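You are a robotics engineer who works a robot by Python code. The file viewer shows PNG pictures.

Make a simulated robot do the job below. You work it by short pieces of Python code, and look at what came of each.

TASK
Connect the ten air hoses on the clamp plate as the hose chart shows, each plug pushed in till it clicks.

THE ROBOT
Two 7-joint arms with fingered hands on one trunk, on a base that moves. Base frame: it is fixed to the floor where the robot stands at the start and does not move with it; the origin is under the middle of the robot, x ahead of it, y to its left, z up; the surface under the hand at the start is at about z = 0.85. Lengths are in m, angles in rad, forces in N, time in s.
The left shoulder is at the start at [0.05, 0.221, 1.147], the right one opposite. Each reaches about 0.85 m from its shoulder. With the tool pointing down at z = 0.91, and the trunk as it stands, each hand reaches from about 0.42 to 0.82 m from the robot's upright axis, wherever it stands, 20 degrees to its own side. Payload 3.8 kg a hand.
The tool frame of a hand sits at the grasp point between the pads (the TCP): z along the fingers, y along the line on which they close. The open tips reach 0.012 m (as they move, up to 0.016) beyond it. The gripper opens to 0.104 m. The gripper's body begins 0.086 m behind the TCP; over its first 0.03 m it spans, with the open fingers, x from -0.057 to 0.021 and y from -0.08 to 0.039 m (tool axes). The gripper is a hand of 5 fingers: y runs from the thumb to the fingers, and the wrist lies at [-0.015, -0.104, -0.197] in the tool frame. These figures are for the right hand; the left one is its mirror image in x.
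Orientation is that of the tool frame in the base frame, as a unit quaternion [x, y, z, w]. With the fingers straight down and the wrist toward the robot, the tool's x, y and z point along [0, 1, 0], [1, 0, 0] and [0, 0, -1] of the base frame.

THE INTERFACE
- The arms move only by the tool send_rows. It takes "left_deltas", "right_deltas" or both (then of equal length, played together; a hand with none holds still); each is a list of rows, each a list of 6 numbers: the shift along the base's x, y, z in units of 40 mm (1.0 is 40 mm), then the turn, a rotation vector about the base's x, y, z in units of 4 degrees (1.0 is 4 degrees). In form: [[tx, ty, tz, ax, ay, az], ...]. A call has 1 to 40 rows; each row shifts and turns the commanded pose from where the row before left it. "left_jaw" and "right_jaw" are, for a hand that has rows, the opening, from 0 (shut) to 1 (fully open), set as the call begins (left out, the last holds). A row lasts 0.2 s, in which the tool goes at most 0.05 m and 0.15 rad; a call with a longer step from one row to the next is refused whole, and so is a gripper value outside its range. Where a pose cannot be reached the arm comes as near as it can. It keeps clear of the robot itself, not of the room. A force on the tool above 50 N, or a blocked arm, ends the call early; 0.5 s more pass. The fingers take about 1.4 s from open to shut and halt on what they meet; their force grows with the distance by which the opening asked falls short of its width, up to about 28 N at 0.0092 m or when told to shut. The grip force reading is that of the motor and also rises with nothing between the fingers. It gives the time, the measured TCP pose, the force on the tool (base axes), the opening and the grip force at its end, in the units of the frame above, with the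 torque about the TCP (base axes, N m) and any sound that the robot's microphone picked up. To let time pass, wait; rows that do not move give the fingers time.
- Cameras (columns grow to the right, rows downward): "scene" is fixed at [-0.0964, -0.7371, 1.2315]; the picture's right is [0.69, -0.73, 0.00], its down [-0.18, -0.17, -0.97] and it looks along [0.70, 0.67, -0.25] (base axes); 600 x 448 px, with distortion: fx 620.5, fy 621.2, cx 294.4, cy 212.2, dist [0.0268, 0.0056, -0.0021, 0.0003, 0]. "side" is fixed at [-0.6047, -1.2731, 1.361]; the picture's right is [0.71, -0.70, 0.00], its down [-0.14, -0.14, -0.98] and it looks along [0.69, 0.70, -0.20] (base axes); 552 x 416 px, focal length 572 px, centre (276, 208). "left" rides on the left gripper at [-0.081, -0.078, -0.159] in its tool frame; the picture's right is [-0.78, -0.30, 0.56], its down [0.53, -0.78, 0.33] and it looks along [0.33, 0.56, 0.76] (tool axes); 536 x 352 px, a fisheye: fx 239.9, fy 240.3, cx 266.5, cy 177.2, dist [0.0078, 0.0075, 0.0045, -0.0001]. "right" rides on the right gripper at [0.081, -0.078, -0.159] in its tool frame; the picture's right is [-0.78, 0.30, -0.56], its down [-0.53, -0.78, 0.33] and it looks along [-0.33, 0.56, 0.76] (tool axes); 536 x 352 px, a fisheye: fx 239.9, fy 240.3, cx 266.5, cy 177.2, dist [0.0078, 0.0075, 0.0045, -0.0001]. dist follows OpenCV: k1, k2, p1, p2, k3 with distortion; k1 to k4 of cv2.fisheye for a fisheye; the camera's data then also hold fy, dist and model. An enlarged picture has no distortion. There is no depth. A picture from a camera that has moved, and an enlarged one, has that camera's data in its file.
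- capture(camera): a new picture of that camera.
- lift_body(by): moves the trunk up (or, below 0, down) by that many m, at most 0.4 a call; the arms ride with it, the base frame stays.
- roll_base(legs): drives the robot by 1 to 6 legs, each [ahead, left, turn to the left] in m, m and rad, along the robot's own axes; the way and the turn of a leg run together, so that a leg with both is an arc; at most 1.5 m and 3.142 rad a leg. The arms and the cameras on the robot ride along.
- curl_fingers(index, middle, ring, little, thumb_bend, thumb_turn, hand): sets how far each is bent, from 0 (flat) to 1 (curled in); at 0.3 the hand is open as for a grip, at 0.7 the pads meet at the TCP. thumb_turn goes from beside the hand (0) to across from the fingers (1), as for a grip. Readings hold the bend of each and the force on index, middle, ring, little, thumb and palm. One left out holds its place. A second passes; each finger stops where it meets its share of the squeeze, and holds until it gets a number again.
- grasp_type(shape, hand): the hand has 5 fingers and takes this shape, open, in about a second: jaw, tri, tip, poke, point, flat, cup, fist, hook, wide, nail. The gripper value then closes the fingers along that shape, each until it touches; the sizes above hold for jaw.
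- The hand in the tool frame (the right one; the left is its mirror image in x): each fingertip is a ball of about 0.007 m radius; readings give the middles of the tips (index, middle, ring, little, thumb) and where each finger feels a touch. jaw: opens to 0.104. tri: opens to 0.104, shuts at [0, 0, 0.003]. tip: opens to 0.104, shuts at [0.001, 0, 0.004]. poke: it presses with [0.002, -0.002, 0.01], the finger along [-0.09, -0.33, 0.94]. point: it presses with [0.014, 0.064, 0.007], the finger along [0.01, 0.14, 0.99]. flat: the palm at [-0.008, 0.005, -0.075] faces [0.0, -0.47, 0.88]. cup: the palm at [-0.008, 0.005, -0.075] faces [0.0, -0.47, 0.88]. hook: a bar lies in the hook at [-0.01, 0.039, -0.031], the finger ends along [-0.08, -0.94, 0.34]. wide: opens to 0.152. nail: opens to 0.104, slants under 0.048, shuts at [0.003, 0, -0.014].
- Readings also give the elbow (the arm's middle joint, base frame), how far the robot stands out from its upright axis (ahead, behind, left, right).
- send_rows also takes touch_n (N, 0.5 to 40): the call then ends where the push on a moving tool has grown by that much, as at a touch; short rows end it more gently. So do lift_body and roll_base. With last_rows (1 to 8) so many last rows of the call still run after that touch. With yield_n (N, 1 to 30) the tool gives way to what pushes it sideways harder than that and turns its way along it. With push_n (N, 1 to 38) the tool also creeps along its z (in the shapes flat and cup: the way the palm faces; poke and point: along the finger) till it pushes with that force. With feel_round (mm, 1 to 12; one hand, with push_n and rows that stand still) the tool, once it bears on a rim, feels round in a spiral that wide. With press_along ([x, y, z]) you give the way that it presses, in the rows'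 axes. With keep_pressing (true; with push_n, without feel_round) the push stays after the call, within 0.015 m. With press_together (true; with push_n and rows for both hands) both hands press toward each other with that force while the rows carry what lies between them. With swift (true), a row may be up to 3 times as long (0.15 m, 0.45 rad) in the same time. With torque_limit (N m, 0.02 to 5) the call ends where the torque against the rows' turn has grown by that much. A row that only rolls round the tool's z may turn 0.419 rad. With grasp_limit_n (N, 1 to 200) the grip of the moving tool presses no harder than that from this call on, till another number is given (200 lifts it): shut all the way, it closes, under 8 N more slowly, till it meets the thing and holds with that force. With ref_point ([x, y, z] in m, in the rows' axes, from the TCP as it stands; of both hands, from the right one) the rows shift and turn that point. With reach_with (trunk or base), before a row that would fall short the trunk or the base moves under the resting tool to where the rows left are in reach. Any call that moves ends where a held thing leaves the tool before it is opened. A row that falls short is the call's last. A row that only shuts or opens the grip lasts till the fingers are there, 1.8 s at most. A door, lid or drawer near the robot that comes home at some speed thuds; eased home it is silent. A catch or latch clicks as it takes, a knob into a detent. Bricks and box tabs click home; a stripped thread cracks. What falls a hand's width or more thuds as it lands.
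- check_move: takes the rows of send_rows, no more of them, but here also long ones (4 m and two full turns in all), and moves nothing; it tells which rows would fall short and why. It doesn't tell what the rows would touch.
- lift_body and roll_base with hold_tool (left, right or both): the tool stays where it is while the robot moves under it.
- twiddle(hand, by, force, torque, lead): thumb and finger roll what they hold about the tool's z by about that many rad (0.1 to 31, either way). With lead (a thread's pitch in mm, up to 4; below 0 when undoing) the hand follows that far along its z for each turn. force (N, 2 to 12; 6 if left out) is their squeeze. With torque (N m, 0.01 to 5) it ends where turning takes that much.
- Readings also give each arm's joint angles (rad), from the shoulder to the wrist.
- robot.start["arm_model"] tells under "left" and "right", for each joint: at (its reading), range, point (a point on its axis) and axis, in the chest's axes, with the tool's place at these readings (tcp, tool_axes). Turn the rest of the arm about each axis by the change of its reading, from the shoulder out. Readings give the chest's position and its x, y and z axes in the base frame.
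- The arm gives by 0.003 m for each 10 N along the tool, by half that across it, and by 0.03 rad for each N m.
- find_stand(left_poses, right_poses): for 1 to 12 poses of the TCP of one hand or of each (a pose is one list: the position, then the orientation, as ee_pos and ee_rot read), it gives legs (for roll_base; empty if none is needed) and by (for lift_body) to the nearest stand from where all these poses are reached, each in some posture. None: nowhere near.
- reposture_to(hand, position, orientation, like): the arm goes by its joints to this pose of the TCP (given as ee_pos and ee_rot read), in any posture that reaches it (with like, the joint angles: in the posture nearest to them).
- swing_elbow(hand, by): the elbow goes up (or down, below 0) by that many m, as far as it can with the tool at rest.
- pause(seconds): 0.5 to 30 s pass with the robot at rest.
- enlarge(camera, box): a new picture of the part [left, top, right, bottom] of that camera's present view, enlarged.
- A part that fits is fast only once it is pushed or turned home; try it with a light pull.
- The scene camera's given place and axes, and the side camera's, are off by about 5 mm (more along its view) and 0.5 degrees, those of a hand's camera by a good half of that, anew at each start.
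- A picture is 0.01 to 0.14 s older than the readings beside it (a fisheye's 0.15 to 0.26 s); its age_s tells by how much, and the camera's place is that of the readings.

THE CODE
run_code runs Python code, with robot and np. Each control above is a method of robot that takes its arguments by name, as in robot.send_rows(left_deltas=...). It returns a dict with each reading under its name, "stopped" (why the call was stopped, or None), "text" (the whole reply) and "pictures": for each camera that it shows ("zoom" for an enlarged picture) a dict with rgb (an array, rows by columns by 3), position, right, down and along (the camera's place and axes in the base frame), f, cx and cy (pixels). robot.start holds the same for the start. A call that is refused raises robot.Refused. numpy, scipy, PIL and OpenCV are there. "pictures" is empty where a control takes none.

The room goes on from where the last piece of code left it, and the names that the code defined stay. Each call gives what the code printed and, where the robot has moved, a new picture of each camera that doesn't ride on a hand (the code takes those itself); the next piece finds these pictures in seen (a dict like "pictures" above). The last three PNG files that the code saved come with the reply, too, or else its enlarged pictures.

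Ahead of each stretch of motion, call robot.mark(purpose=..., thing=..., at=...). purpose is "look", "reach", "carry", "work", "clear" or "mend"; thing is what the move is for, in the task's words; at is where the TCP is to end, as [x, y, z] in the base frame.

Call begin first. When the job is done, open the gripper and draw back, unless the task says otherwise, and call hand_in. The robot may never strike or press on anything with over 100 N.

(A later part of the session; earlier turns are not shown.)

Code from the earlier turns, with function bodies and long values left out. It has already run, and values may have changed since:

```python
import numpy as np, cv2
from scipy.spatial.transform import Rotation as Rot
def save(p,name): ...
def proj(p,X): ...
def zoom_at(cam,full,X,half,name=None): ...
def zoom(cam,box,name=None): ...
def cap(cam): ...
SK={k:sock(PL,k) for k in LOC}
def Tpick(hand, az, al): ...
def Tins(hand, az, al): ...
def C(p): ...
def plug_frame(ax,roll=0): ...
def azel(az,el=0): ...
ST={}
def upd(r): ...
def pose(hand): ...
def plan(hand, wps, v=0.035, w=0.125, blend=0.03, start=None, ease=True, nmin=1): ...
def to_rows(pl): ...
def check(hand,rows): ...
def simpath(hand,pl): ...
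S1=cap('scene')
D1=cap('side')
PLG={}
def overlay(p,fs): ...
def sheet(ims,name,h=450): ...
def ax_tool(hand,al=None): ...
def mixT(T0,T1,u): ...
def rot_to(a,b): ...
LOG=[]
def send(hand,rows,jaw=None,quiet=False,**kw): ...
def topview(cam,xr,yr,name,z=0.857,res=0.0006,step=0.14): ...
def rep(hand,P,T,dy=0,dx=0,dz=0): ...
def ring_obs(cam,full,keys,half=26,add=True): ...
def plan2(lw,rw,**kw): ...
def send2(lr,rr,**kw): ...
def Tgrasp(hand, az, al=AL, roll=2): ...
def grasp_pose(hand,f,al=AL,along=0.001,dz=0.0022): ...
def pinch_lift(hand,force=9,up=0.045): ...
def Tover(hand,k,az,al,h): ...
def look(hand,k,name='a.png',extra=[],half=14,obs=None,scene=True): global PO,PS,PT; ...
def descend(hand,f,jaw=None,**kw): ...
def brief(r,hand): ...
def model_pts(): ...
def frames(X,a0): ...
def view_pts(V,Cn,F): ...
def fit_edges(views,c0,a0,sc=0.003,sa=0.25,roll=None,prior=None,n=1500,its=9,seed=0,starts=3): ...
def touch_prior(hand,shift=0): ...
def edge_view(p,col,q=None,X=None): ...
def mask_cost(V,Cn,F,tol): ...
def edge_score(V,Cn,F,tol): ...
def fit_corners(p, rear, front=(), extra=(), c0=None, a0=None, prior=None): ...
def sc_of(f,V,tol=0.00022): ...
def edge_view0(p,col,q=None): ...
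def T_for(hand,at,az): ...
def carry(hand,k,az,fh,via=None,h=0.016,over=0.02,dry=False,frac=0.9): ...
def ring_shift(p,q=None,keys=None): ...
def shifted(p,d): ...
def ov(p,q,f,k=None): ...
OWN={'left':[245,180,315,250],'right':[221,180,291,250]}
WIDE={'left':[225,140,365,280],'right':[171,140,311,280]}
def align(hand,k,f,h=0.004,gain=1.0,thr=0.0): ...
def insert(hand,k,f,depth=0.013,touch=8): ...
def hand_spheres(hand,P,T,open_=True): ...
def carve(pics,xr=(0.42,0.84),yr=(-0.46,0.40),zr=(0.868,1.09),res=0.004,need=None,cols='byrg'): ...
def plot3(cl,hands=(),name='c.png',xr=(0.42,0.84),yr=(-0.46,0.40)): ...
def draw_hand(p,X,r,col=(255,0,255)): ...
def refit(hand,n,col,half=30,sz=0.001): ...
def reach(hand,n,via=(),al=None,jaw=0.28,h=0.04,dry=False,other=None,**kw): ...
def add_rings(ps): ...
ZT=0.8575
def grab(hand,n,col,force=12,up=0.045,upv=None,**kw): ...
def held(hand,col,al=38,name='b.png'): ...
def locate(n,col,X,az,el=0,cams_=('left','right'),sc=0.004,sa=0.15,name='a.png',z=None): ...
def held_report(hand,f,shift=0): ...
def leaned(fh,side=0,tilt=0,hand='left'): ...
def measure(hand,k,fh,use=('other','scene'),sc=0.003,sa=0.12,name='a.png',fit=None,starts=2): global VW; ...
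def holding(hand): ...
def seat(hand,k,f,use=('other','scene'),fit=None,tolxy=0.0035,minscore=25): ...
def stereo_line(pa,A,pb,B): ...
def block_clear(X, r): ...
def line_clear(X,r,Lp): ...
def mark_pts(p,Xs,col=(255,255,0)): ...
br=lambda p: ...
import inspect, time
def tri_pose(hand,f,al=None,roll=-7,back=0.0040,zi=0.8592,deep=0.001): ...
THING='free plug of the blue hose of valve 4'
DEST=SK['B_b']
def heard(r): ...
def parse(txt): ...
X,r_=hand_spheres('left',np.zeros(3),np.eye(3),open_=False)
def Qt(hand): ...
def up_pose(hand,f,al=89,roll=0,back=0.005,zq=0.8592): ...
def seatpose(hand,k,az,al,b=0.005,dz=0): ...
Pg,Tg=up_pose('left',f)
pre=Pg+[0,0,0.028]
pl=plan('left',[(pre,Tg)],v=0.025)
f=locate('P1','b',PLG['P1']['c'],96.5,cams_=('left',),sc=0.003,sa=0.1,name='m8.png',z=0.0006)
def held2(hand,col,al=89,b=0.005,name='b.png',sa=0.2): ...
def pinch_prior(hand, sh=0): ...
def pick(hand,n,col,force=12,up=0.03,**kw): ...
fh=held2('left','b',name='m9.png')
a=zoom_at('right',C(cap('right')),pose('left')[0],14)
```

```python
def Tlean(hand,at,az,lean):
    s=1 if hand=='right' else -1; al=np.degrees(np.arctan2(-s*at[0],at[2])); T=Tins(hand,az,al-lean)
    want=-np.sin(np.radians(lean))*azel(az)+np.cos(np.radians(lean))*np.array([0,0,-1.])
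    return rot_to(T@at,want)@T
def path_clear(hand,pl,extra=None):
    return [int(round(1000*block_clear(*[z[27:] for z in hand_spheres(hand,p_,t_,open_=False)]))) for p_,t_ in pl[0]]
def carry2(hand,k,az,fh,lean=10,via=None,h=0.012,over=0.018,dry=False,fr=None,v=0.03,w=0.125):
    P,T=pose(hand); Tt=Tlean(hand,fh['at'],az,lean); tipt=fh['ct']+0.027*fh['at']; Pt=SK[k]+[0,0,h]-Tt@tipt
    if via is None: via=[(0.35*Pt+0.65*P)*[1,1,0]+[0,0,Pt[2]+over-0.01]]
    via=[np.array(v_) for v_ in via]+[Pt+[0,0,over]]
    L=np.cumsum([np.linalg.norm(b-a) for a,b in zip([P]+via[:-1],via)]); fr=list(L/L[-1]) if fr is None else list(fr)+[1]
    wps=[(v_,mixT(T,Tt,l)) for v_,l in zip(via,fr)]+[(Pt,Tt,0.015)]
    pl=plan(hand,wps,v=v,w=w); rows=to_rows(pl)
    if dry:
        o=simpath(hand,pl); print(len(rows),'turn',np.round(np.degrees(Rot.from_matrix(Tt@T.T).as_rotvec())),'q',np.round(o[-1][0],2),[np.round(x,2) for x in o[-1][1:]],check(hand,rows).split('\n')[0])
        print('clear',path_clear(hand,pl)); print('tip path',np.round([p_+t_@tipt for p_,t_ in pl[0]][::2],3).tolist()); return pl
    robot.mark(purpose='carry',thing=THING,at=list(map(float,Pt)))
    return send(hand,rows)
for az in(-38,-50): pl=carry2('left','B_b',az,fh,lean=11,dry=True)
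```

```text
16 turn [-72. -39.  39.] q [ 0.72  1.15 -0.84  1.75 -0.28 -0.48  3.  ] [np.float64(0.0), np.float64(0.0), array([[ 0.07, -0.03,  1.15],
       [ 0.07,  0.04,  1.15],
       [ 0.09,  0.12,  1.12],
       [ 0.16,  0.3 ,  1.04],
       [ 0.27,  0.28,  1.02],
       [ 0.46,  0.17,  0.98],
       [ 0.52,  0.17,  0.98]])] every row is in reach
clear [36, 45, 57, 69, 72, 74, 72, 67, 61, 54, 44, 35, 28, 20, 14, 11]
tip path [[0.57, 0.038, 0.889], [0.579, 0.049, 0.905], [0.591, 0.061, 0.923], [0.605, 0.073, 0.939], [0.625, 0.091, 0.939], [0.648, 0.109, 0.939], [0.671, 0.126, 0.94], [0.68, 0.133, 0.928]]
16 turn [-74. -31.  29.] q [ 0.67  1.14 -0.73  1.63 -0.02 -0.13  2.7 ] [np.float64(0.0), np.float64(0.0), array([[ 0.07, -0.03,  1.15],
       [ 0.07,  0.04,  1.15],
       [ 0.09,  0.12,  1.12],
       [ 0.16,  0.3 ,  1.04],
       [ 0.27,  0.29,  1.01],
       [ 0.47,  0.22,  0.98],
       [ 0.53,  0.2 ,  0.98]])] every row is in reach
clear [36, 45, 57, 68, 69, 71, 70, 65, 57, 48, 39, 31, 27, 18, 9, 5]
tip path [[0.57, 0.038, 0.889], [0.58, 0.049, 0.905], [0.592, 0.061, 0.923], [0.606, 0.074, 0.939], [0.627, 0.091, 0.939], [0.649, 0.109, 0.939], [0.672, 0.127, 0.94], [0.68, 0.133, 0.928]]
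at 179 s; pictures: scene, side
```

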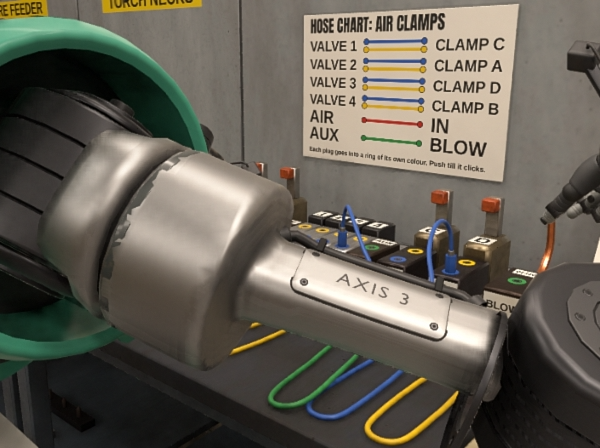

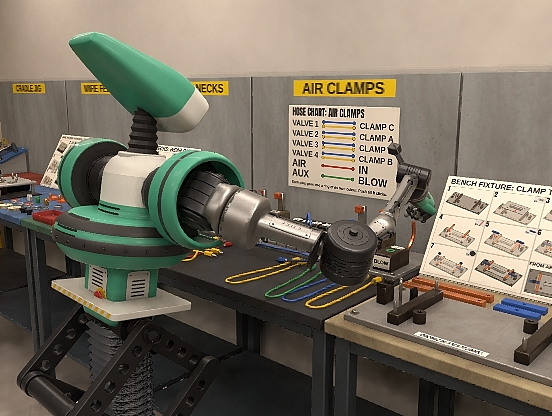

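```python
print([ (j['range']) for j in robot.start['arm_model']['left']['joints']] if 'joints' in robot.start['arm_model']['left'] else robot.start['arm_model']['left'].keys())
def ins_clear(hand,k,az,al_entry,al0=89,b=0.0065,al_end=None):
    lean=np.radians(al0-al_entry); a=-np.sin(lean)*azel(az)+np.cos(lean)*np.array([0,0,-1.]); T=Tins(hand,az,al_entry)
    Q=SK[k]-[0,0,0.0015]-(0.027+b)*a; c1=block_clear(*[z[27:] for z in hand_spheres(hand,Q-T@Qt(hand),T,open_=False)])
    return int(round(c1*1000))
for k in('B_b','3_b','B_y','3_y','IN_r'):
    print(k)
    for az in(0,-15,-30,-45,-60,-75): print('  ',az,[(al,ins_clear('left',k,az,al)) for al in(89,80,70,60,55)],' from 74:',[(al,ins_clear('left',k,az,al,74)) for al in(74,65,60,55)])
```

```text
dict_keys(['at', 'range', 'point', 'axis', 'slides', 'tcp', 'tool_axes'])
B_b
   0 [(89, 4), (80, 6), (70, 9), (60, 12), (55, 14)]  from 74: [(74, 14), (65, 16), (60, 18), (55, 19)]
   -15 [(89, 0), (80, 3), (70, 7), (60, 9), (55, 11)]  from 74: [(74, 10), (65, 14), (60, 16), (55, 18)]
   -30 [(89, -1), (80, 3), (70, 5), (60, 7), (55, 9)]  from 74: [(74, 10), (65, 14), (60, 15), (55, 17)]
   -45 [(89, -1), (80, 0), (70, 4), (60, 10), (55, 12)]  from 74: [(74, 5), (65, 10), (60, 15), (55, 19)]
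   -60 [(89, -11), (80, -11), (70, 0), (60, 10), (55, 14)]  from 74: [(74, -4), (65, 6), (60, 11), (55, 17)]
   -75 [(89, -18), (80, -11), (70, 0), (60, 10), (55, 14)]  from 74: [(74, -5), (65, 5), (60, 11), (55, 16)]
3_b
   0 [(89, 4), (80, 6), (70, 9), (60, 12), (55, 14)]  from 74: [(74, 14), (65, 16), (60, 18), (55, 19)]
   -15 [(89, 0), (80, 3), (70, 7), (60, 9), (55, 11)]  from 74: [(74, 10), (65, 14), (60, 16), (55, 18)]
   -30 [(89, -2), (80, -1), (70, 0), (60, 4), (55, 7)]  from 74: [(74, 7), (65, 9), (60, 11), (55, 14)]
   -45 [(89, -9), (80, -9), (70, -4), (60, 3), (55, 6)]  from 74: [(74, -4), (65, 2), (60, 6), (55, 10)]
   -60 [(89, -11), (80, -11), (70, -4), (60, 3), (55, 6)]  from 74: [(74, -6), (65, 2), (60, 6), (55, 10)]
   -75 [(89, -18), (80, -11), (70, -4), (60, 3), (55, 6)]  from 74: [(74, -6), (65, 2), (60, 6), (55, 10)]
B_y
   0 [(89, -10), (80, -10), (70, -4), (60, 3), (55, 5)]  from 74: [(74, -6), (65, 2), (60, 6), (55, 10)]
   -15 [(89, -9), (80, -9), (70, -4), (60, 3), (55, 6)]  from 74: [(74, -4), (65, 2), (60, 6), (55, 10)]
   -30 [(89, -8), (80, -7), (70, 0), (60, 6), (55, 8)]  from 74: [(74, -2), (65, 7), (60, 10), (55, 14)]
   -45 [(89, -19), (80, -11), (70, 0), (60, 9), (55, 12)]  from 74: [(74, -4), (65, 7), (60, 13), (55, 18)]
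   -60 [(89, -20), (80, -11), (70, 0), (60, 10), (55, 14)]  from 74: [(74, -4), (65, 6), (60, 11), (55, 17)]
   -75 [(89, -20), (80, -11), (70, 0), (60, 6), (55, 8)]  from 74: [(74, -5), (65, 5), (60, 8), (55, 10)]
3_y
   0 [(89, -11), (80, -11), (70, -4), (60, 3), (55, 6)]  from 74: [(74, -6), (65, 2), (60, 6), (55, 10)]
   -15 [(89, -14), (80, -11), (70, -4), (60, 3), (55, 6)]  from 74: [(74, -6), (65, 2), (60, 6), (55, 10)]
   -30 [(89, -18), (80, -11), (70, -4), (60, 3), (55, 6)]  from 74: [(74, -6), (65, 2), (60, 6), (55, 10)]
   -45 [(89, -19), (80, -11), (70, -4), (60, 3), (55, 6)]  from 74: [(74, -6), (65, 2), (60, 6), (55, 10)]
   -60 [(89, -20), (80, -11), (70, -4), (60, 3), (55, 6)]  from 74: [(74, -6), (65, 2), (60, 6), (55, 10)]
   -75 [(89, -20), (80, -11), (70, -4), (60, 3), (55, 6)]  from 74: [(74, -6), (65, 2), (60, 6), (55, 10)]
IN_r
   0 [(89, -9), (80, -9), (70, -4), (60, 3), (55, 6)]  from 74: [(74, -3), (65, 2), (60, 6), (55, 10)]
   -15 [(89, -9), (80, -9), (70, -4), (60, 3), (55, 6)]  from 74: [(74, -3), (65, 3), (60, 7), (55, 11)]
   -30 [(89, -10), (80, -10), (70, -2), (60, 6), (55, 9)]  from 74: [(74, -6), (65, 3), (60, 7), (55, 11)]
   -45 [(89, -14), (80, -11), (70, -3), (60, 4), (55, 7)]  from 74: [(74, -6), (65, 2), (60, 6), (55, 10)]
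   -60 [(89, -18), (80, -11), (70, -4), (60, 3), (55, 6)]  from 74: [(74, -6), (65, 2), (60, 6), (55, 10)]
   -75 [(89, -17), (80, -11), (70, -4), (60, 3), (55, 6)]  from 74: [(74, -6), (65, 2), (60, 6), (55, 10)]
at 179 s; pictures: none, as the robot has not moved
```

```python
print(np.round(robot.start['arm_model']['left']['range'],2).tolist())
for az,ln in((-15,13),(-25,15),(-30,18),(-45,19)):
    pl=carry2('left','B_b',az,fh,lean=ln,dry=True); print(check('left',to_rows(pl))[:600]); print()
```

```text
[[-1.15, 2.97], [-0.4, 2.57], [-2.57, 2.57], [0.03, 2.51], [-2.86, 2.86], [-2.01, 2.01], [-3.0, 3.0]]
18 turn [-63. -53.  58.] q [ 0.9   1.01 -1.03  1.82 -0.25 -1.11  3.  ] [np.float64(0.0), np.float64(0.0), array([[ 0.07, -0.03,  1.15],
       [ 0.07,  0.04,  1.15],
       [ 0.1 ,  0.12,  1.11],
       [ 0.2 ,  0.28,  1.03],
       [ 0.3 ,  0.23,  1.01],
       [ 0.47,  0.08,  0.99],
       [ 0.52,  0.1 ,  0.98]])] every row is in reach
clear [35, 43, 53, 63, 74, 75, 73, 70, 65, 59, 55, 52, 50, 42, 33, 24, 17, 14]
tip path [[0.57, 0.038, 0.889], [0.577, 0.048, 0.903], [0.586, 0.058, 0.919], [0.596, 0.067, 0.935], [0.611, 0.08, 0.941], [0.631, 0.096, 0.94], [0.651, 0.112, 0.94], [0.672, 0.127, 0.94], [0.68, 0.133, 0.928]]
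every row is in reach
left fingertips at the last pose, as now bent (base frame): [[0.689, 0.143, 0.966], [0.685, 0.145, 0.948], [0.613, 0.146, 0.949], [0.605, 0.147, 0.939], [0.68, 0.121, 0.958]]

17 turn [-64. -45.  50.] q [ 0.99  1.13 -1.14  1.82 -0.17 -0.87  3.  ] [np.float64(0.0), np.float64(0.0), array([[ 0.07, -0.03,  1.15],
       [ 0.07,  0.04,  1.15],
       [ 0.1 ,  0.12,  1.12],
       [ 0.19,  0.29,  1.06],
       [ 0.29,  0.25,  1.03],
       [ 0.46,  0.12,  1.  ],
       [ 0.52,  0.13,  0.99]])] every row is in reach
clear [36, 44, 55, 66, 74, 74, 72, 68, 62, 57, 53, 49, 41, 32, 23, 16, 13]
tip path [[0.57, 0.038, 0.889], [0.578, 0.048, 0.904], [0.588, 0.059, 0.921], [0.6, 0.07, 0.938], [0.618, 0.086, 0.941], [0.639, 0.102, 0.94], [0.661, 0.119, 0.94], [0.679, 0.132, 0.935], [0.68, 0.133, 0.924]]
every row is in reach
left fingertips at the last pose, as now bent (base frame): [[0.692, 0.14, 0.965], [0.688, 0.143, 0.948], [0.617, 0.157, 0.951], [0.609, 0.159, 0.941], [0.679, 0.12, 0.957]]

16 turn [-63. -40.  47.] q [ 1.14  1.18 -1.29  1.81 -0.08 -0.76  2.96] [np.float64(0.0), np.float64(0.0), array([[ 0.07, -0.03,  1.15],
       [ 0.07,  0.04,  1.15],
       [ 0.1 ,  0.12,  1.13],
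       [ 0.19,  0.3 ,  1.08],
       [ 0.29,  0.27,  1.05],
       [ 0.47,  0.14,  1.01],
       [ 0.52,  0.14,  0.99]])] every row is in reach
clear [36, 45, 57, 69, 73, 74, 71, 65, 59, 54, 50, 42, 34, 25, 17, 14]
tip path [[0.57, 0.038, 0.889], [0.579, 0.049, 0.905], [0.59, 0.061, 0.924], [0.604, 0.073, 0.94], [0.625, 0.091, 0.941], [0.647, 0.109, 0.94], [0.671, 0.126, 0.941], [0.68, 0.133, 0.928]]
every row is in reach
left fingertips at the last pose, as now bent (base frame): [[0.694, 0.138, 0.965], [0.69, 0.141, 0.948], [0.62, 0.161, 0.955], [0.612, 0.165, 0.945], [0.679, 0.119, 0.957]]

15 turn [-66. -31.  34.] q [ 1.03  1.22 -1.14  1.71  0.07 -0.36  2.71] [np.float64(0.0), np.float64(0.0), array([[ 0.07, -0.03,  1.15],
       [ 0.07,  0.04,  1.15],
       [ 0.09,  0.12,  1.13],
       [ 0.18,  0.31,  1.08],
       [ 0.28,  0.29,  1.05],
       [ 0.48,  0.19,  1.01],
       [ 0.53,  0.19,  1.  ]])] every row is in reach
clear [36, 46, 59, 69, 71, 73, 69, 62, 56, 47, 39, 32, 26, 19, 16]
tip path [[0.57, 0.038, 0.889], [0.581, 0.05, 0.907], [0.594, 0.063, 0.928], [0.611, 0.078, 0.941], [0.634, 0.097, 0.94], [0.658, 0.117, 0.94], [0.678, 0.132, 0.935], [0.68, 0.133, 0.924]]
every row is in reach
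left fingertips at the last pose, as now bent (base frame): [[0.696, 0.134, 0.965], [0.692, 0.138, 0.948], [0.63, 0.176, 0.956], [0.623, 0.181, 0.946], [0.676, 0.119, 0.957]]
at 179 s; pictures: scene, side
```

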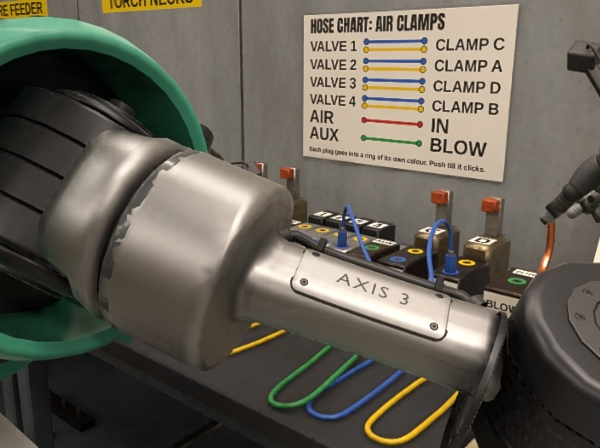

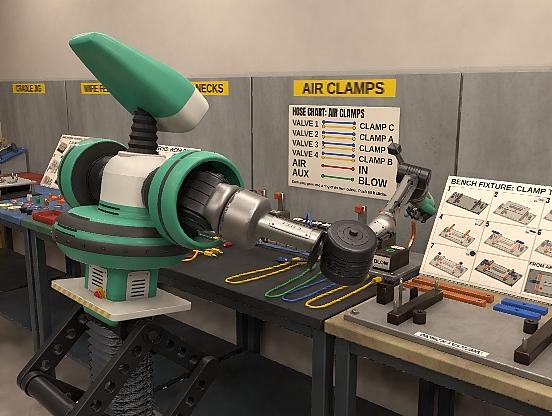

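```python
AZ=-38
r=carry2('left','B_b',AZ,fh,lean=19,h=0.010)
print(r['left_joint angles'],r.get('left_touch'))
f=measure('left','B_b',fh,use=('other',),name='n1.png')
a=zoom('right',[10,200,150,340]); save(a,'n2.png')
```

```text
t=182.2 ee_pos=[0.6836, 0.1313, 0.9546] wrist_force=[-1.1, 0.1, 0.4] finger forces=[5.3, 5.8, 0.0, 0.0, 11.0, 0.0] tips [[-9.0, 10.8, 3.9], [8.8, 13.1, 4.2], [1.0, -12.8, 2.7]] 
[1.051, 1.21, -1.185, 1.765, -0.035, -0.539, 2.848] [[-0.0096, 0.0062, 0.0042], [0.0096, 0.0075, 0.0033], None, None, [0.0012, -0.0076, 0.0024]]
held: centre [ 5.1 -1.   2. ] tilt 89.5 side 7.4 alts [(55.1, [0.0, 0.0, 0.0]), (54.6, [-0.1, -0.2, -0.1])]
own shift [-2.1  0.6] 369 other [1.8 0.2] 253 | tip - socket (mm) [-0.3  3.9 12. ] lean (deg) [-10.6  16.1]
at 185 s; pictures: scene, side, n1.png, n2.png
```

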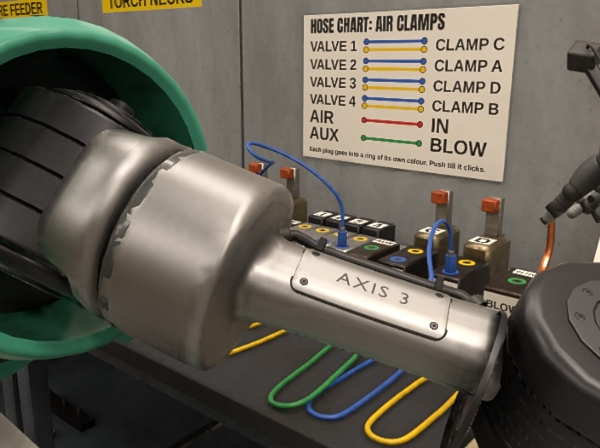

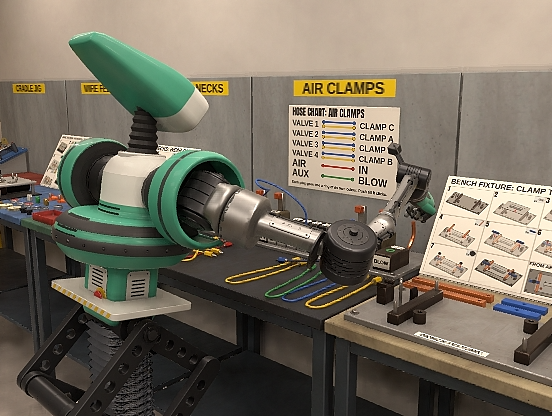

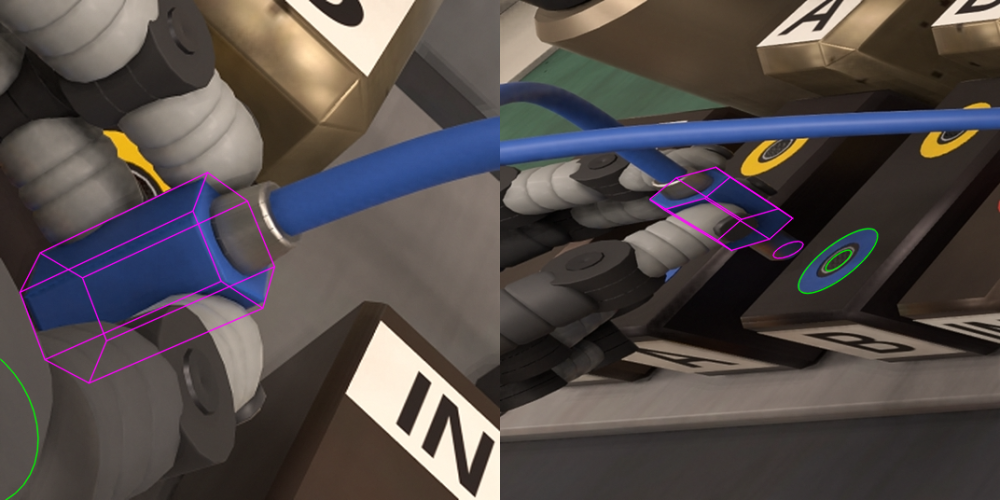

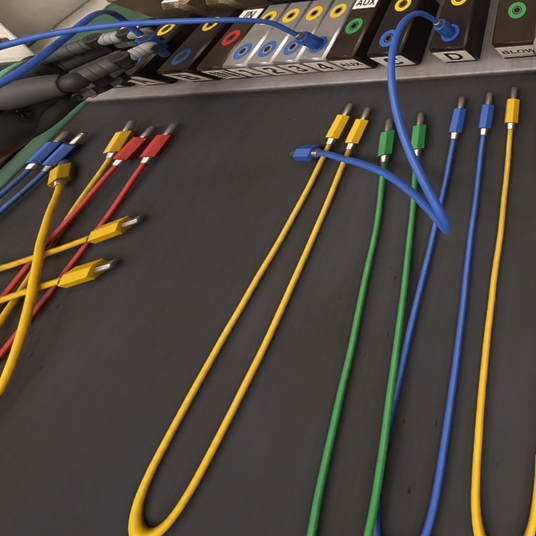

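```python
a=zoom('scene',[230,125,364,225]); b=cap('left'); c=zoom('right',[0,170,110,280]); sheet([a,b],'n3.png',480); save(c,'n4.png')
print(ST['left_finger forces'])
```

```text
[5.3, 5.8, 0.0, 0.0, 11.0, 0.0]
at 188 s; pictures: n3.png, n4.png
```

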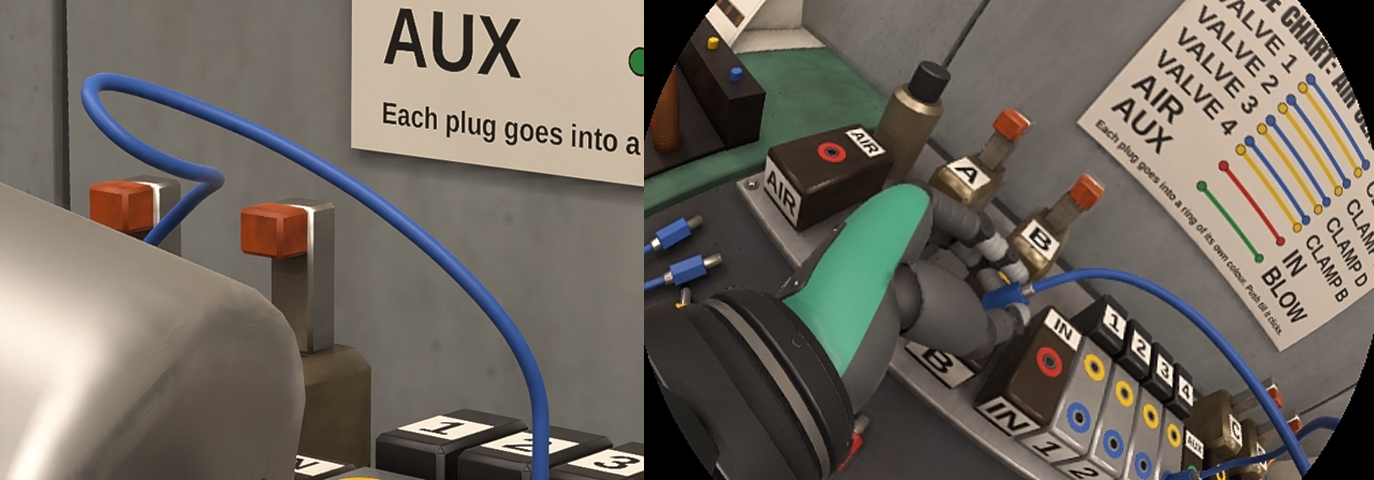

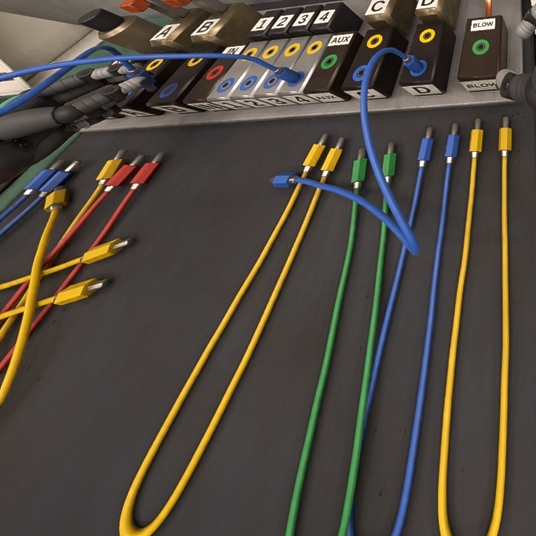

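```python
DOWN=np.array([0,0,-1.])
def lean_axis(az,lean): return -np.sin(np.radians(lean))*azel(az)+np.cos(np.radians(lean))*DOWN
def align2(hand,k,f,az,lean,h=0.004,thr=1.5):
    P,T=pose(hand); tipt=f['ct']+0.027*f['at']; a=lean_axis(az,lean); rv=Rot.from_matrix(rot_to(f['ax'],a)).as_rotvec()
    if np.degrees(np.linalg.norm(rv))<thr: rv*=0; a=f['ax']
    T2=Rot.from_rotvec(rv).as_matrix()@T; tg=SK[k]-[0,0,0.001]-(h+0.001)/(-a[2])*a
    return P+(tg-f['tip'])+T@tipt-T2@tipt,T2,tg
def rows_between(poses):
    rows=[]
    for (p0,t0),(p1,t1) in zip(poses[:-1],poses[1:]):
        rows.append([float(x) for x in np.r_[(p1-p0)/0.04,np.degrees(Rot.from_matrix(t1@t0.T).as_rotvec())/4]])
    return rows
def insert2(hand,k,f,az,dal=8,depth=0.015,touch=11,pre=0.005):
    # from just over the mouth: in along the plug's axis, then stand it upright while going down to the catch
    P,T=pose(hand); a=f['ax']; lean=np.degrees(np.arccos(-a[2])); qt=Qt(hand); tipt=f['ct']+0.027*f['at']; Lq=(tipt-qt)@f['at']
    tip0=f['tip']; h=tip0[2]-SK[k][2]; Q0=P+T@qt; lat=T@(qt-(tipt-Lq*f['at']))
    m=SK[k]-[0,0,0.001]; tipA=m-(min(h,0.003)+0.001)/(-a[2])*a
    poses=[(P,T)]
    if np.linalg.norm(tipA-tip0)>0.0008: poses.append((P+tipA-tip0,T))
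    PB=P+m-tip0; poses.append((PB,T)); poses.append((PB+[0,0,-(pre-0.001)],T))
    n=max(2,int(np.ceil(max(lean/6,dal/4)))); side=np.cross(azel(az),DOWN); Qb=Q0+m-tip0+[0,0,-(pre-0.001)]
    Qe=SK[k]+[0,0,Lq-(depth-0.004)]+lat*[1,1,0]
    for i in range(1,n+1):
        s=i/n; Ti=Rot.from_rotvec(side*np.radians(dal)*s).as_matrix()@T; poses.append((Qb+(Qe-Qb)*s-Ti@qt,Ti))
    poses+=[(poses[-1][0]+[0,0,-0.002],Ti),(poses[-1][0]+[0,0,-0.004],Ti)]
    robot.mark(purpose='work',thing=THING,at=list(map(float,poses[-1][0])))
    print('tool z before/after',np.round(T[:,2],2),np.round(Ti[:,2],2))
    return send(hand,rows_between(poses),touch_n=touch)
f=measure('left','B_b',f,use=('other',),name=None,sc=0.002,sa=0.08)
P2,T2,tg=align2('left','B_b',f,AZ,19)
r=send('left',to_rows(plan('left',[(P2,T2)],w=0.08,v=0.01)))
f=measure('left','B_b',f,use=('other',),name='n5.png',sc=0.002,sa=0.08); print('off (mm)',np.round((f['tip']-tg)*1000,1))
side=np.cross(azel(AZ),DOWN); print(np.round(Rot.from_rotvec(side*0.14).as_matrix()@pose('left')[1][:,2],2),np.round(pose('left')[1][:,2],2))
```

```text
held: centre [ 5.  -0.4  2. ] tilt 99.2 side 6.3 alts [(48.1, [0.0, 0.0, 0.0]), (47.9, [-0.0, -0.0, -0.0])]
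own shift [-1.   0.8] 361 other [1.5 0.5] 250 | tip - socket (mm) [-4.5  6.2 13.9] lean (deg) [-18.2  20.7]
t=193.9 ee_pos=[0.6881, 0.1299, 0.9482] wrist_force=[-0.2, -0.2, -0.6] finger forces=[5.8, 5.9, 0.0, 0.0, 11.6, 0.0] tips [[-9.0, 10.8, 3.9], [9.5, 11.5, 2.5], [0.3, -13.6, 3.0]] 
held: centre [5.3 2.4 5.2] tilt 101.9 side 6.8 alts [(41.9, [0.0, 0.0, 0.0]), (40.2, [-0.3, 0.1, 0.0])]
own shift [3.7 1.8] 221 other [2.3 1.8] 188 | tip - socket (mm) [ 0.5 -0.2  5.1] lean (deg) [-16.5  13.4]
off (mm) [-0.8  0.8  1.1]
[ 0.75 -0.58 -0.31] [ 0.78 -0.6  -0.17]
at 194 s; pictures: scene, side, n5.png
```

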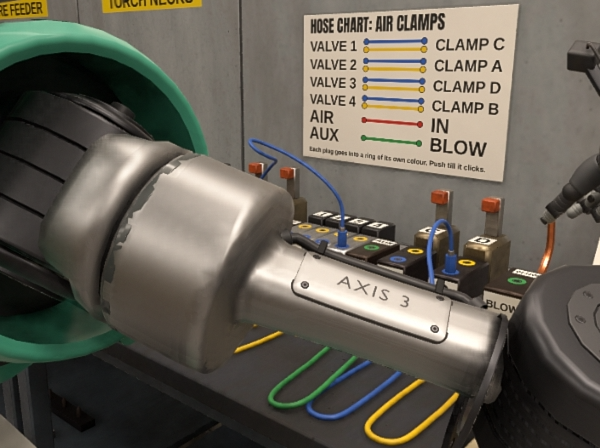

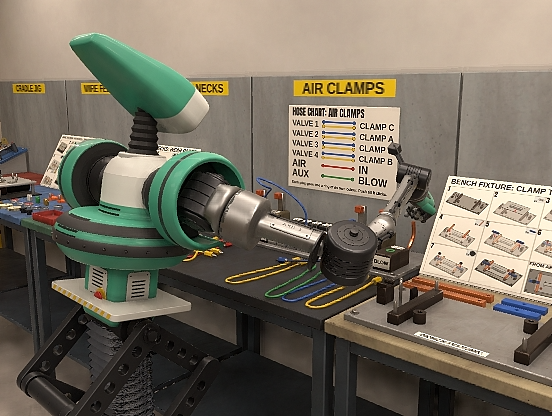

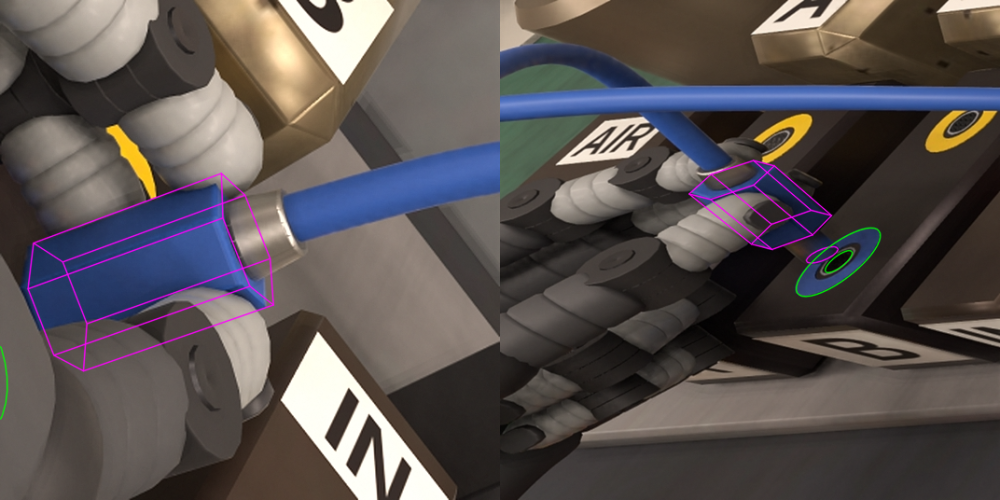

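```python
pw=f['pw']; im=pw['rgb'].copy(); an=np.arange(40)*np.pi/20
for dd,cl_ in(((0,0,0),(0,255,0)),((0.0037,0.0018,0),(255,0,255))):
    for k,S in SK.items():
        U=proj(C(pw),S+dd+0.0124*np.c_[np.cos(an),np.sin(an),0*an])
        if np.all(np.abs(U)<2000): cv2.polylines(im,[np.round(U*16).astype(np.int32)],True,cl_,1,cv2.LINE_AA,4)
print(WIDE,OWN,pw.get('age_s'),im.shape)
sheet([im,VW['other'][0]['rgb']],'n6.png',750)
```

```text
{'left': [225, 140, 365, 280], 'right': [171, 140, 311, 280]} {'left': [245, 180, 315, 250], 'right': [221, 180, 291, 250]} 0.163 (536, 536, 3)
at 194 s; pictures: n6.png
```

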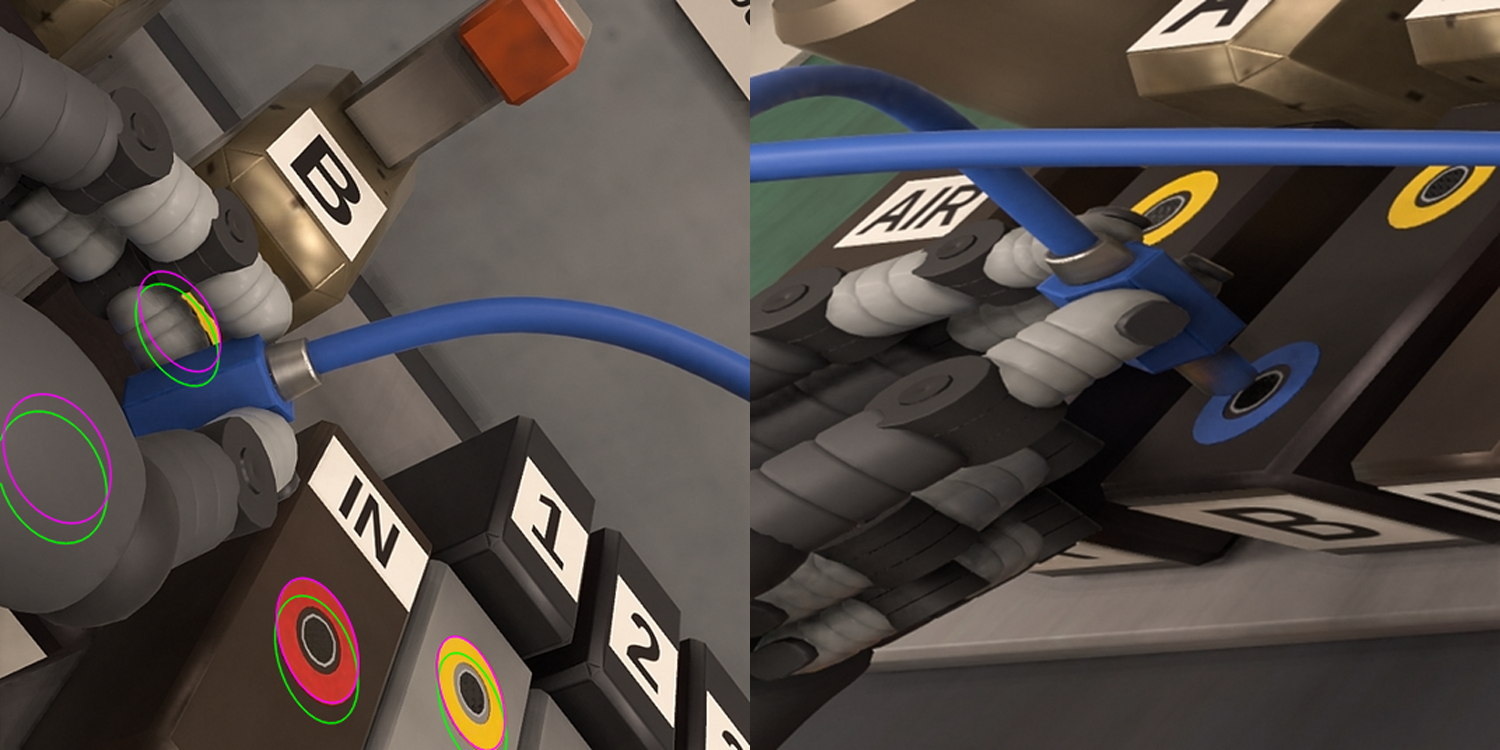

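```python
def measure(hand,k,fh,use=('other','scene'),sc=0.003,sa=0.12,name='a.png',fit=None,starts=2):
    global VW
    other='left' if hand=='right' else 'right'; col=k[-1]; P,T=pose(hand)
    c0=P+T@fh['ct']; a0=T@fh['at']; X=(c0+SK[k])/2; raw={}
    fo=C(cap(other))
    if 'other' in use:
        hf=int(np.clip(240*0.05/np.linalg.norm(X-fo['position']),12,60)); raw['other']=zoom_at(other,fo,X,hf)
    for cn,fu,hf in(('scene',S1,37),('side',D1,34)):
        if cn in use: raw[cn]=zoom_at(cn,C(fu),X,hf)
    po=zoom(hand,OWN[hand]); pw=zoom(hand,WIDE[hand])
    d,n=ring_shift(pw,keys=[q for q in SK if q!=k]); d=d*(n>40); c0=c0-d; VW={'own':(po,shifted(po,d))}; s='own shift %s %d'%(np.round(d[:2]*1000,1),n)
    for cn,p in raw.items():
        if cn=='other':
            d2,n=ring_shift(p); d2=d2*(n>60); s+=' other %s %d'%(np.round(d2[:2]*1000,1),n); VW[cn]=(p,shifted(p,d2))
        else: VW[cn]=(p,C(p))
    V=[edge_view(p,col,q,c0) for n_,(p,q) in VW.items() if fit is None or n_ in fit]
    _,u,v=plug_frame(a0); uw=T@fh['ut']; ro=np.arctan2(uw@v,uw@u)
    f=fit_edges(V,c0,a0,sc=sc,sa=sa,its=12,starts=starts,roll=ro,n=1100); held_report(hand,f,-d); f['d']=d; f['pw']=pw
    print(s,'| tip - socket (mm)',np.round((f['tip']-SK[k])*1000,1),'lean (deg)',np.round(np.degrees(f['ax'][:2]),1))
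    f['ims']=[ov(p,q,f,k) for p,q in VW.values()]
    if name: sheet(f['ims'],name,500)
    return f
f['ct']=np.array([0.005,-0.0004,0.0025])
f=measure('left','B_b',f,use=('other',),name='n7.png',sc=0.002,sa=0.08)
e=f['tip']-SK['B_b']
if f['score']>35 and np.linalg.norm(e[:2])<0.005 and 0.001<e[2]<0.009:
    r=insert2('left','B_b',f,AZ,dal=14); print(r.get('left_touch'))
    f['at']=pose('left')[1].T@DOWN; f['ct']=Qt('left')+0.006*f['at']
    f2=measure('left','B_b',f,use=('other',),name='n8.png',sc=0.003,sa=0.15)
```

```text
held: centre [5.7 1.4 3.3] tilt 105.3 side 6.7 alts [(53.2, [0.0, 0.0, 0.0]), (52.6, [-0.0, 0.0, 0.0])]
own shift [1.7 2.3] 259 other [1.6 0.6] 200 | tip - socket (mm) [-0.7  0.6  5.8] lean (deg) [-19.   15.3]
tool z before/after [ 0.78 -0.6  -0.17] [ 0.72 -0.56 -0.41]
t=199.8 ee_pos=[0.6756, 0.1353, 0.934] wrist_force=[1.8, 2.1, 6.9] finger forces=[5.8, 5.7, 0.0, 0.0, 9.1, 0.0] tips [[-9.5, 8.9, 3.6], [8.7, 13.0, 2.4], [-1.2, -10.9, 2.2]] 
[[-0.0073, 0.0052, 0.0036], [0.0089, 0.0073, 0.0046], None, None, [-0.0009, -0.0097, 0.0021]]
held: centre [-0.6 -1.8  3.1] tilt 67.5 side 10.1 alts [(55.2, [0.0, 0.0, 0.0]), (55.0, [0.0, -0.0, -0.0])]
own shift [-1.7  1.4] 368 other [1.6 3.5] 207 | tip - socket (mm) [-0.9 -0.9 -5.1] lean (deg) [1.7 4.2]
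at 200 s; pictures: scene, side, n7.png, n8.png
```

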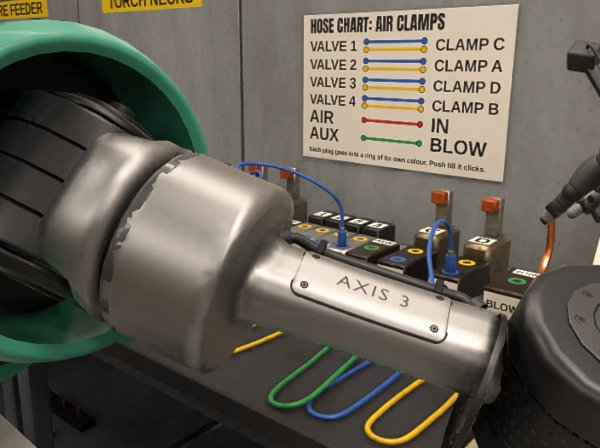

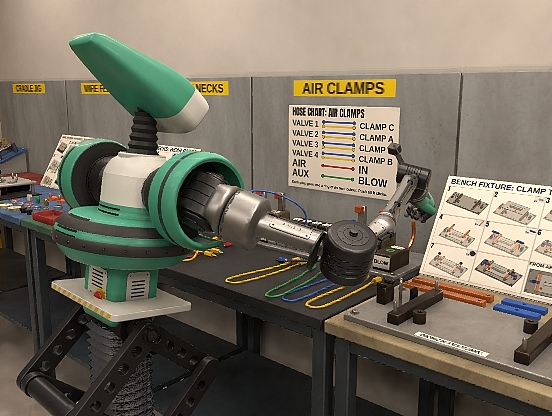

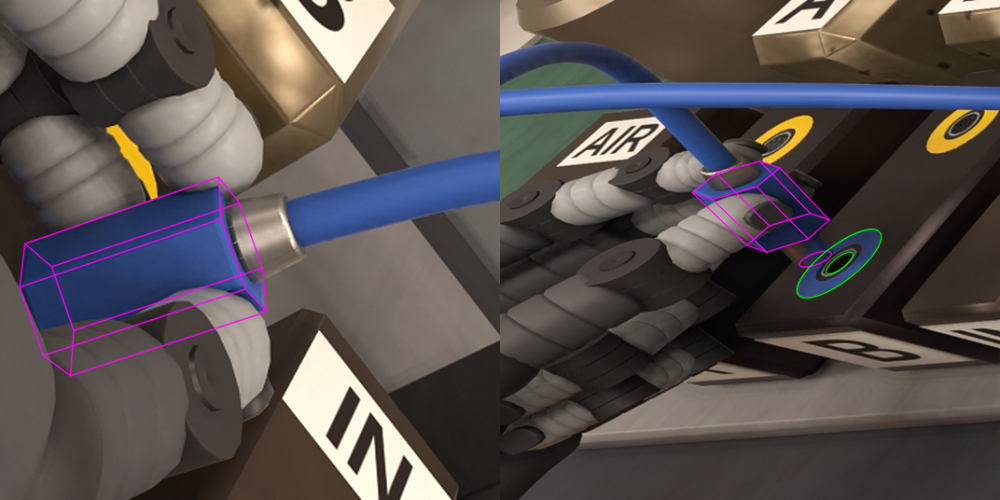

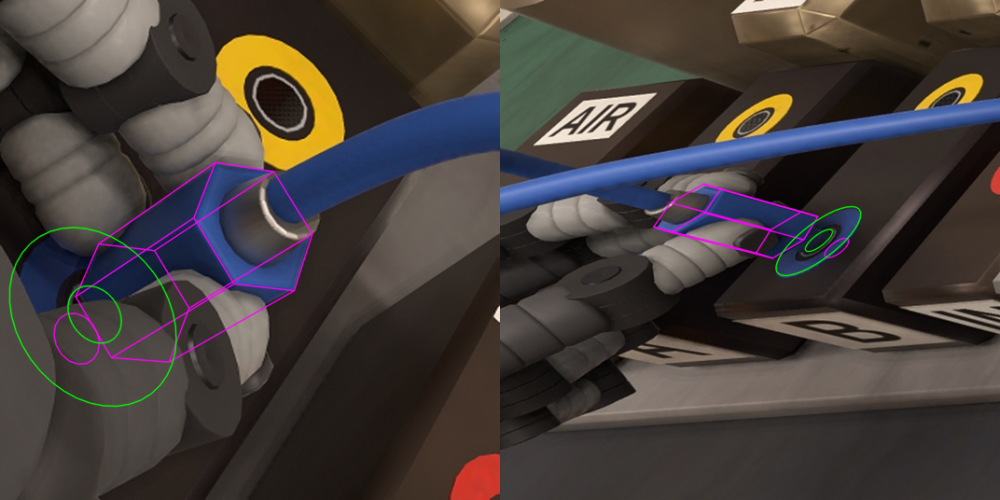

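```python
def heard(r):
    return [l for l in r['text'].split('\n') if l.startswith('heard')]
robot.mark(purpose='work',thing=THING,at=list(map(float,pose('left')[0]-[0,0,0.008])))
r=send('left',[[0]*6]+[[0,0,-0.004/0.04,0,0,0]]*4,grasp_limit_n=26); print(heard(r),r.get('left_touch'))
f2=measure('left','B_b',f2,use=('other',),name='n9.png',sc=0.004,sa=0.1)
```

```text
t=201.5 ee_pos=[0.6738, 0.1375, 0.9252] wrist_force=[-1.9, 2.5, 16.2] finger forces=[12.2, 23.7, 0.0, 0.0, 25.2, 0.0] tips [[-10.6, 10.1, 4.1], [4.7, 11.6, 3.2], [-3.4, -9.3, 2.5]] 
[] [[-0.0099, 0.0062, 0.003], [0.0047, 0.0079, 0.0078], None, None, [-0.0041, -0.007, 0.0015]]
held: centre [-1.8  0.1  6.3] tilt 63.2 side 9.8 alts [(32.9, [0.0, 0.0, 0.0]), (32.4, [0.0, -0.0, 0.0])]
own shift [-0.2 -0.7] 75 other [ 0.8 -3.2] 213 | tip - socket (mm) [  1.3   1.9 -14.2] lean (deg) [5.  1.8]
at 202 s; pictures: scene, side, n9.png
```

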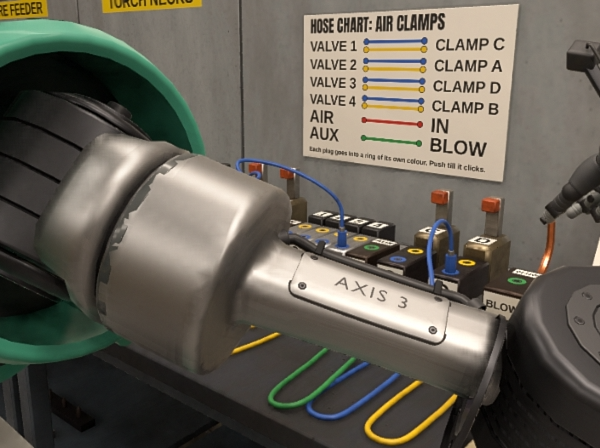

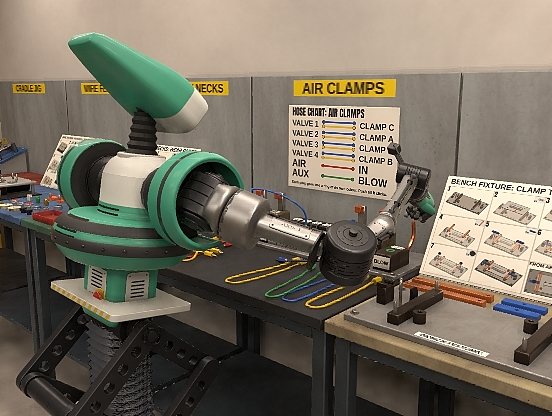

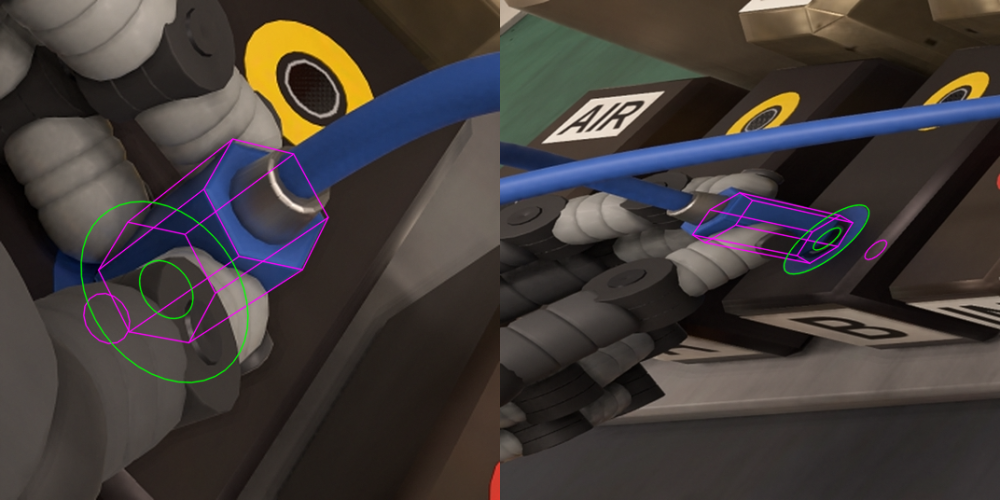

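```python
CMD={}
def apply_rows(P,T,rows):
    P=P.copy(); T=T.copy()
    for r_ in rows: P=P+0.04*np.array(r_[:3]); T=Rot.from_rotvec(np.radians(4*np.array(r_[3:]))).as_matrix()@T
    return P,T
def send(hand,rows,jaw=None,quiet=False,**kw):
    a={hand+'_deltas':rows}
    if jaw is not None: a[hand+'_jaw']=float(jaw)
    if hand not in CMD or np.linalg.norm(ST[hand+'_wrist_force'])<1.8: CMD[hand]=pose(hand)
    r=upd(robot.send_rows(**a,**kw)); LOG.append(r['text'])
    CMD[hand]=pose(hand) if 'now the measured one' in r['text'] else apply_rows(*CMD[hand],rows)
    if not quiet: brief(r,hand)
    return r
P,T=pose('left'); CMD['left']=(np.array([0.6756,0.1353,0.9149]),T)
robot.mark(purpose='mend',thing=THING,at=[0.677,0.135,0.944])
r=send('left',[[0,0,0.007/0.04,0,0,0]]*2)
def shoulder_pose(hand,k,az,al,hq):
    T=Tins(hand,az,al); return SK[k]+[0,0,hq]-T@Qt(hand),T
P2,T2=shoulder_pose('left','B_b',AZ,58,0.0315)
P2[:2]+=np.array([0.0,-0.001])
r=send('left',[[0]*6]+to_rows(plan('left',[(P2,T2)],v=0.012,w=0.08,start=CMD['left'])),jaw=0.2)
fo=C(cap('right')); a=zoom_at('right',fo,SK['B_b']+[0,0,0.02],14); b=zoom('left',OWN['left']); sheet([b,a],'n10.png',600)
```

```text
t=202.3 ee_pos=[0.6744, 0.1371, 0.9257] wrist_force=[-1.4, 2.9, -1.5] finger forces=[11.7, 18.2, 0.0, 0.0, 23.2, 0.0] tips [[-10.6, 10.1, 4.1], [4.7, 11.6, 3.2], [-2.7, -7.9, 0.5]] 
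t=204.7 ee_pos=[0.6785, 0.1325, 0.9446] wrist_force=[-1.5, 0.1, -0.1] finger forces=[0.0, 0.0, 0.1, 0.1, 0.0, 0.0] tips [[-8.8, 18.8, 4.3], [8.6, 18.3, 4.2], [0.9, -18.3, 2.6]]
at 205 s; pictures: scene, side, n10.png
```

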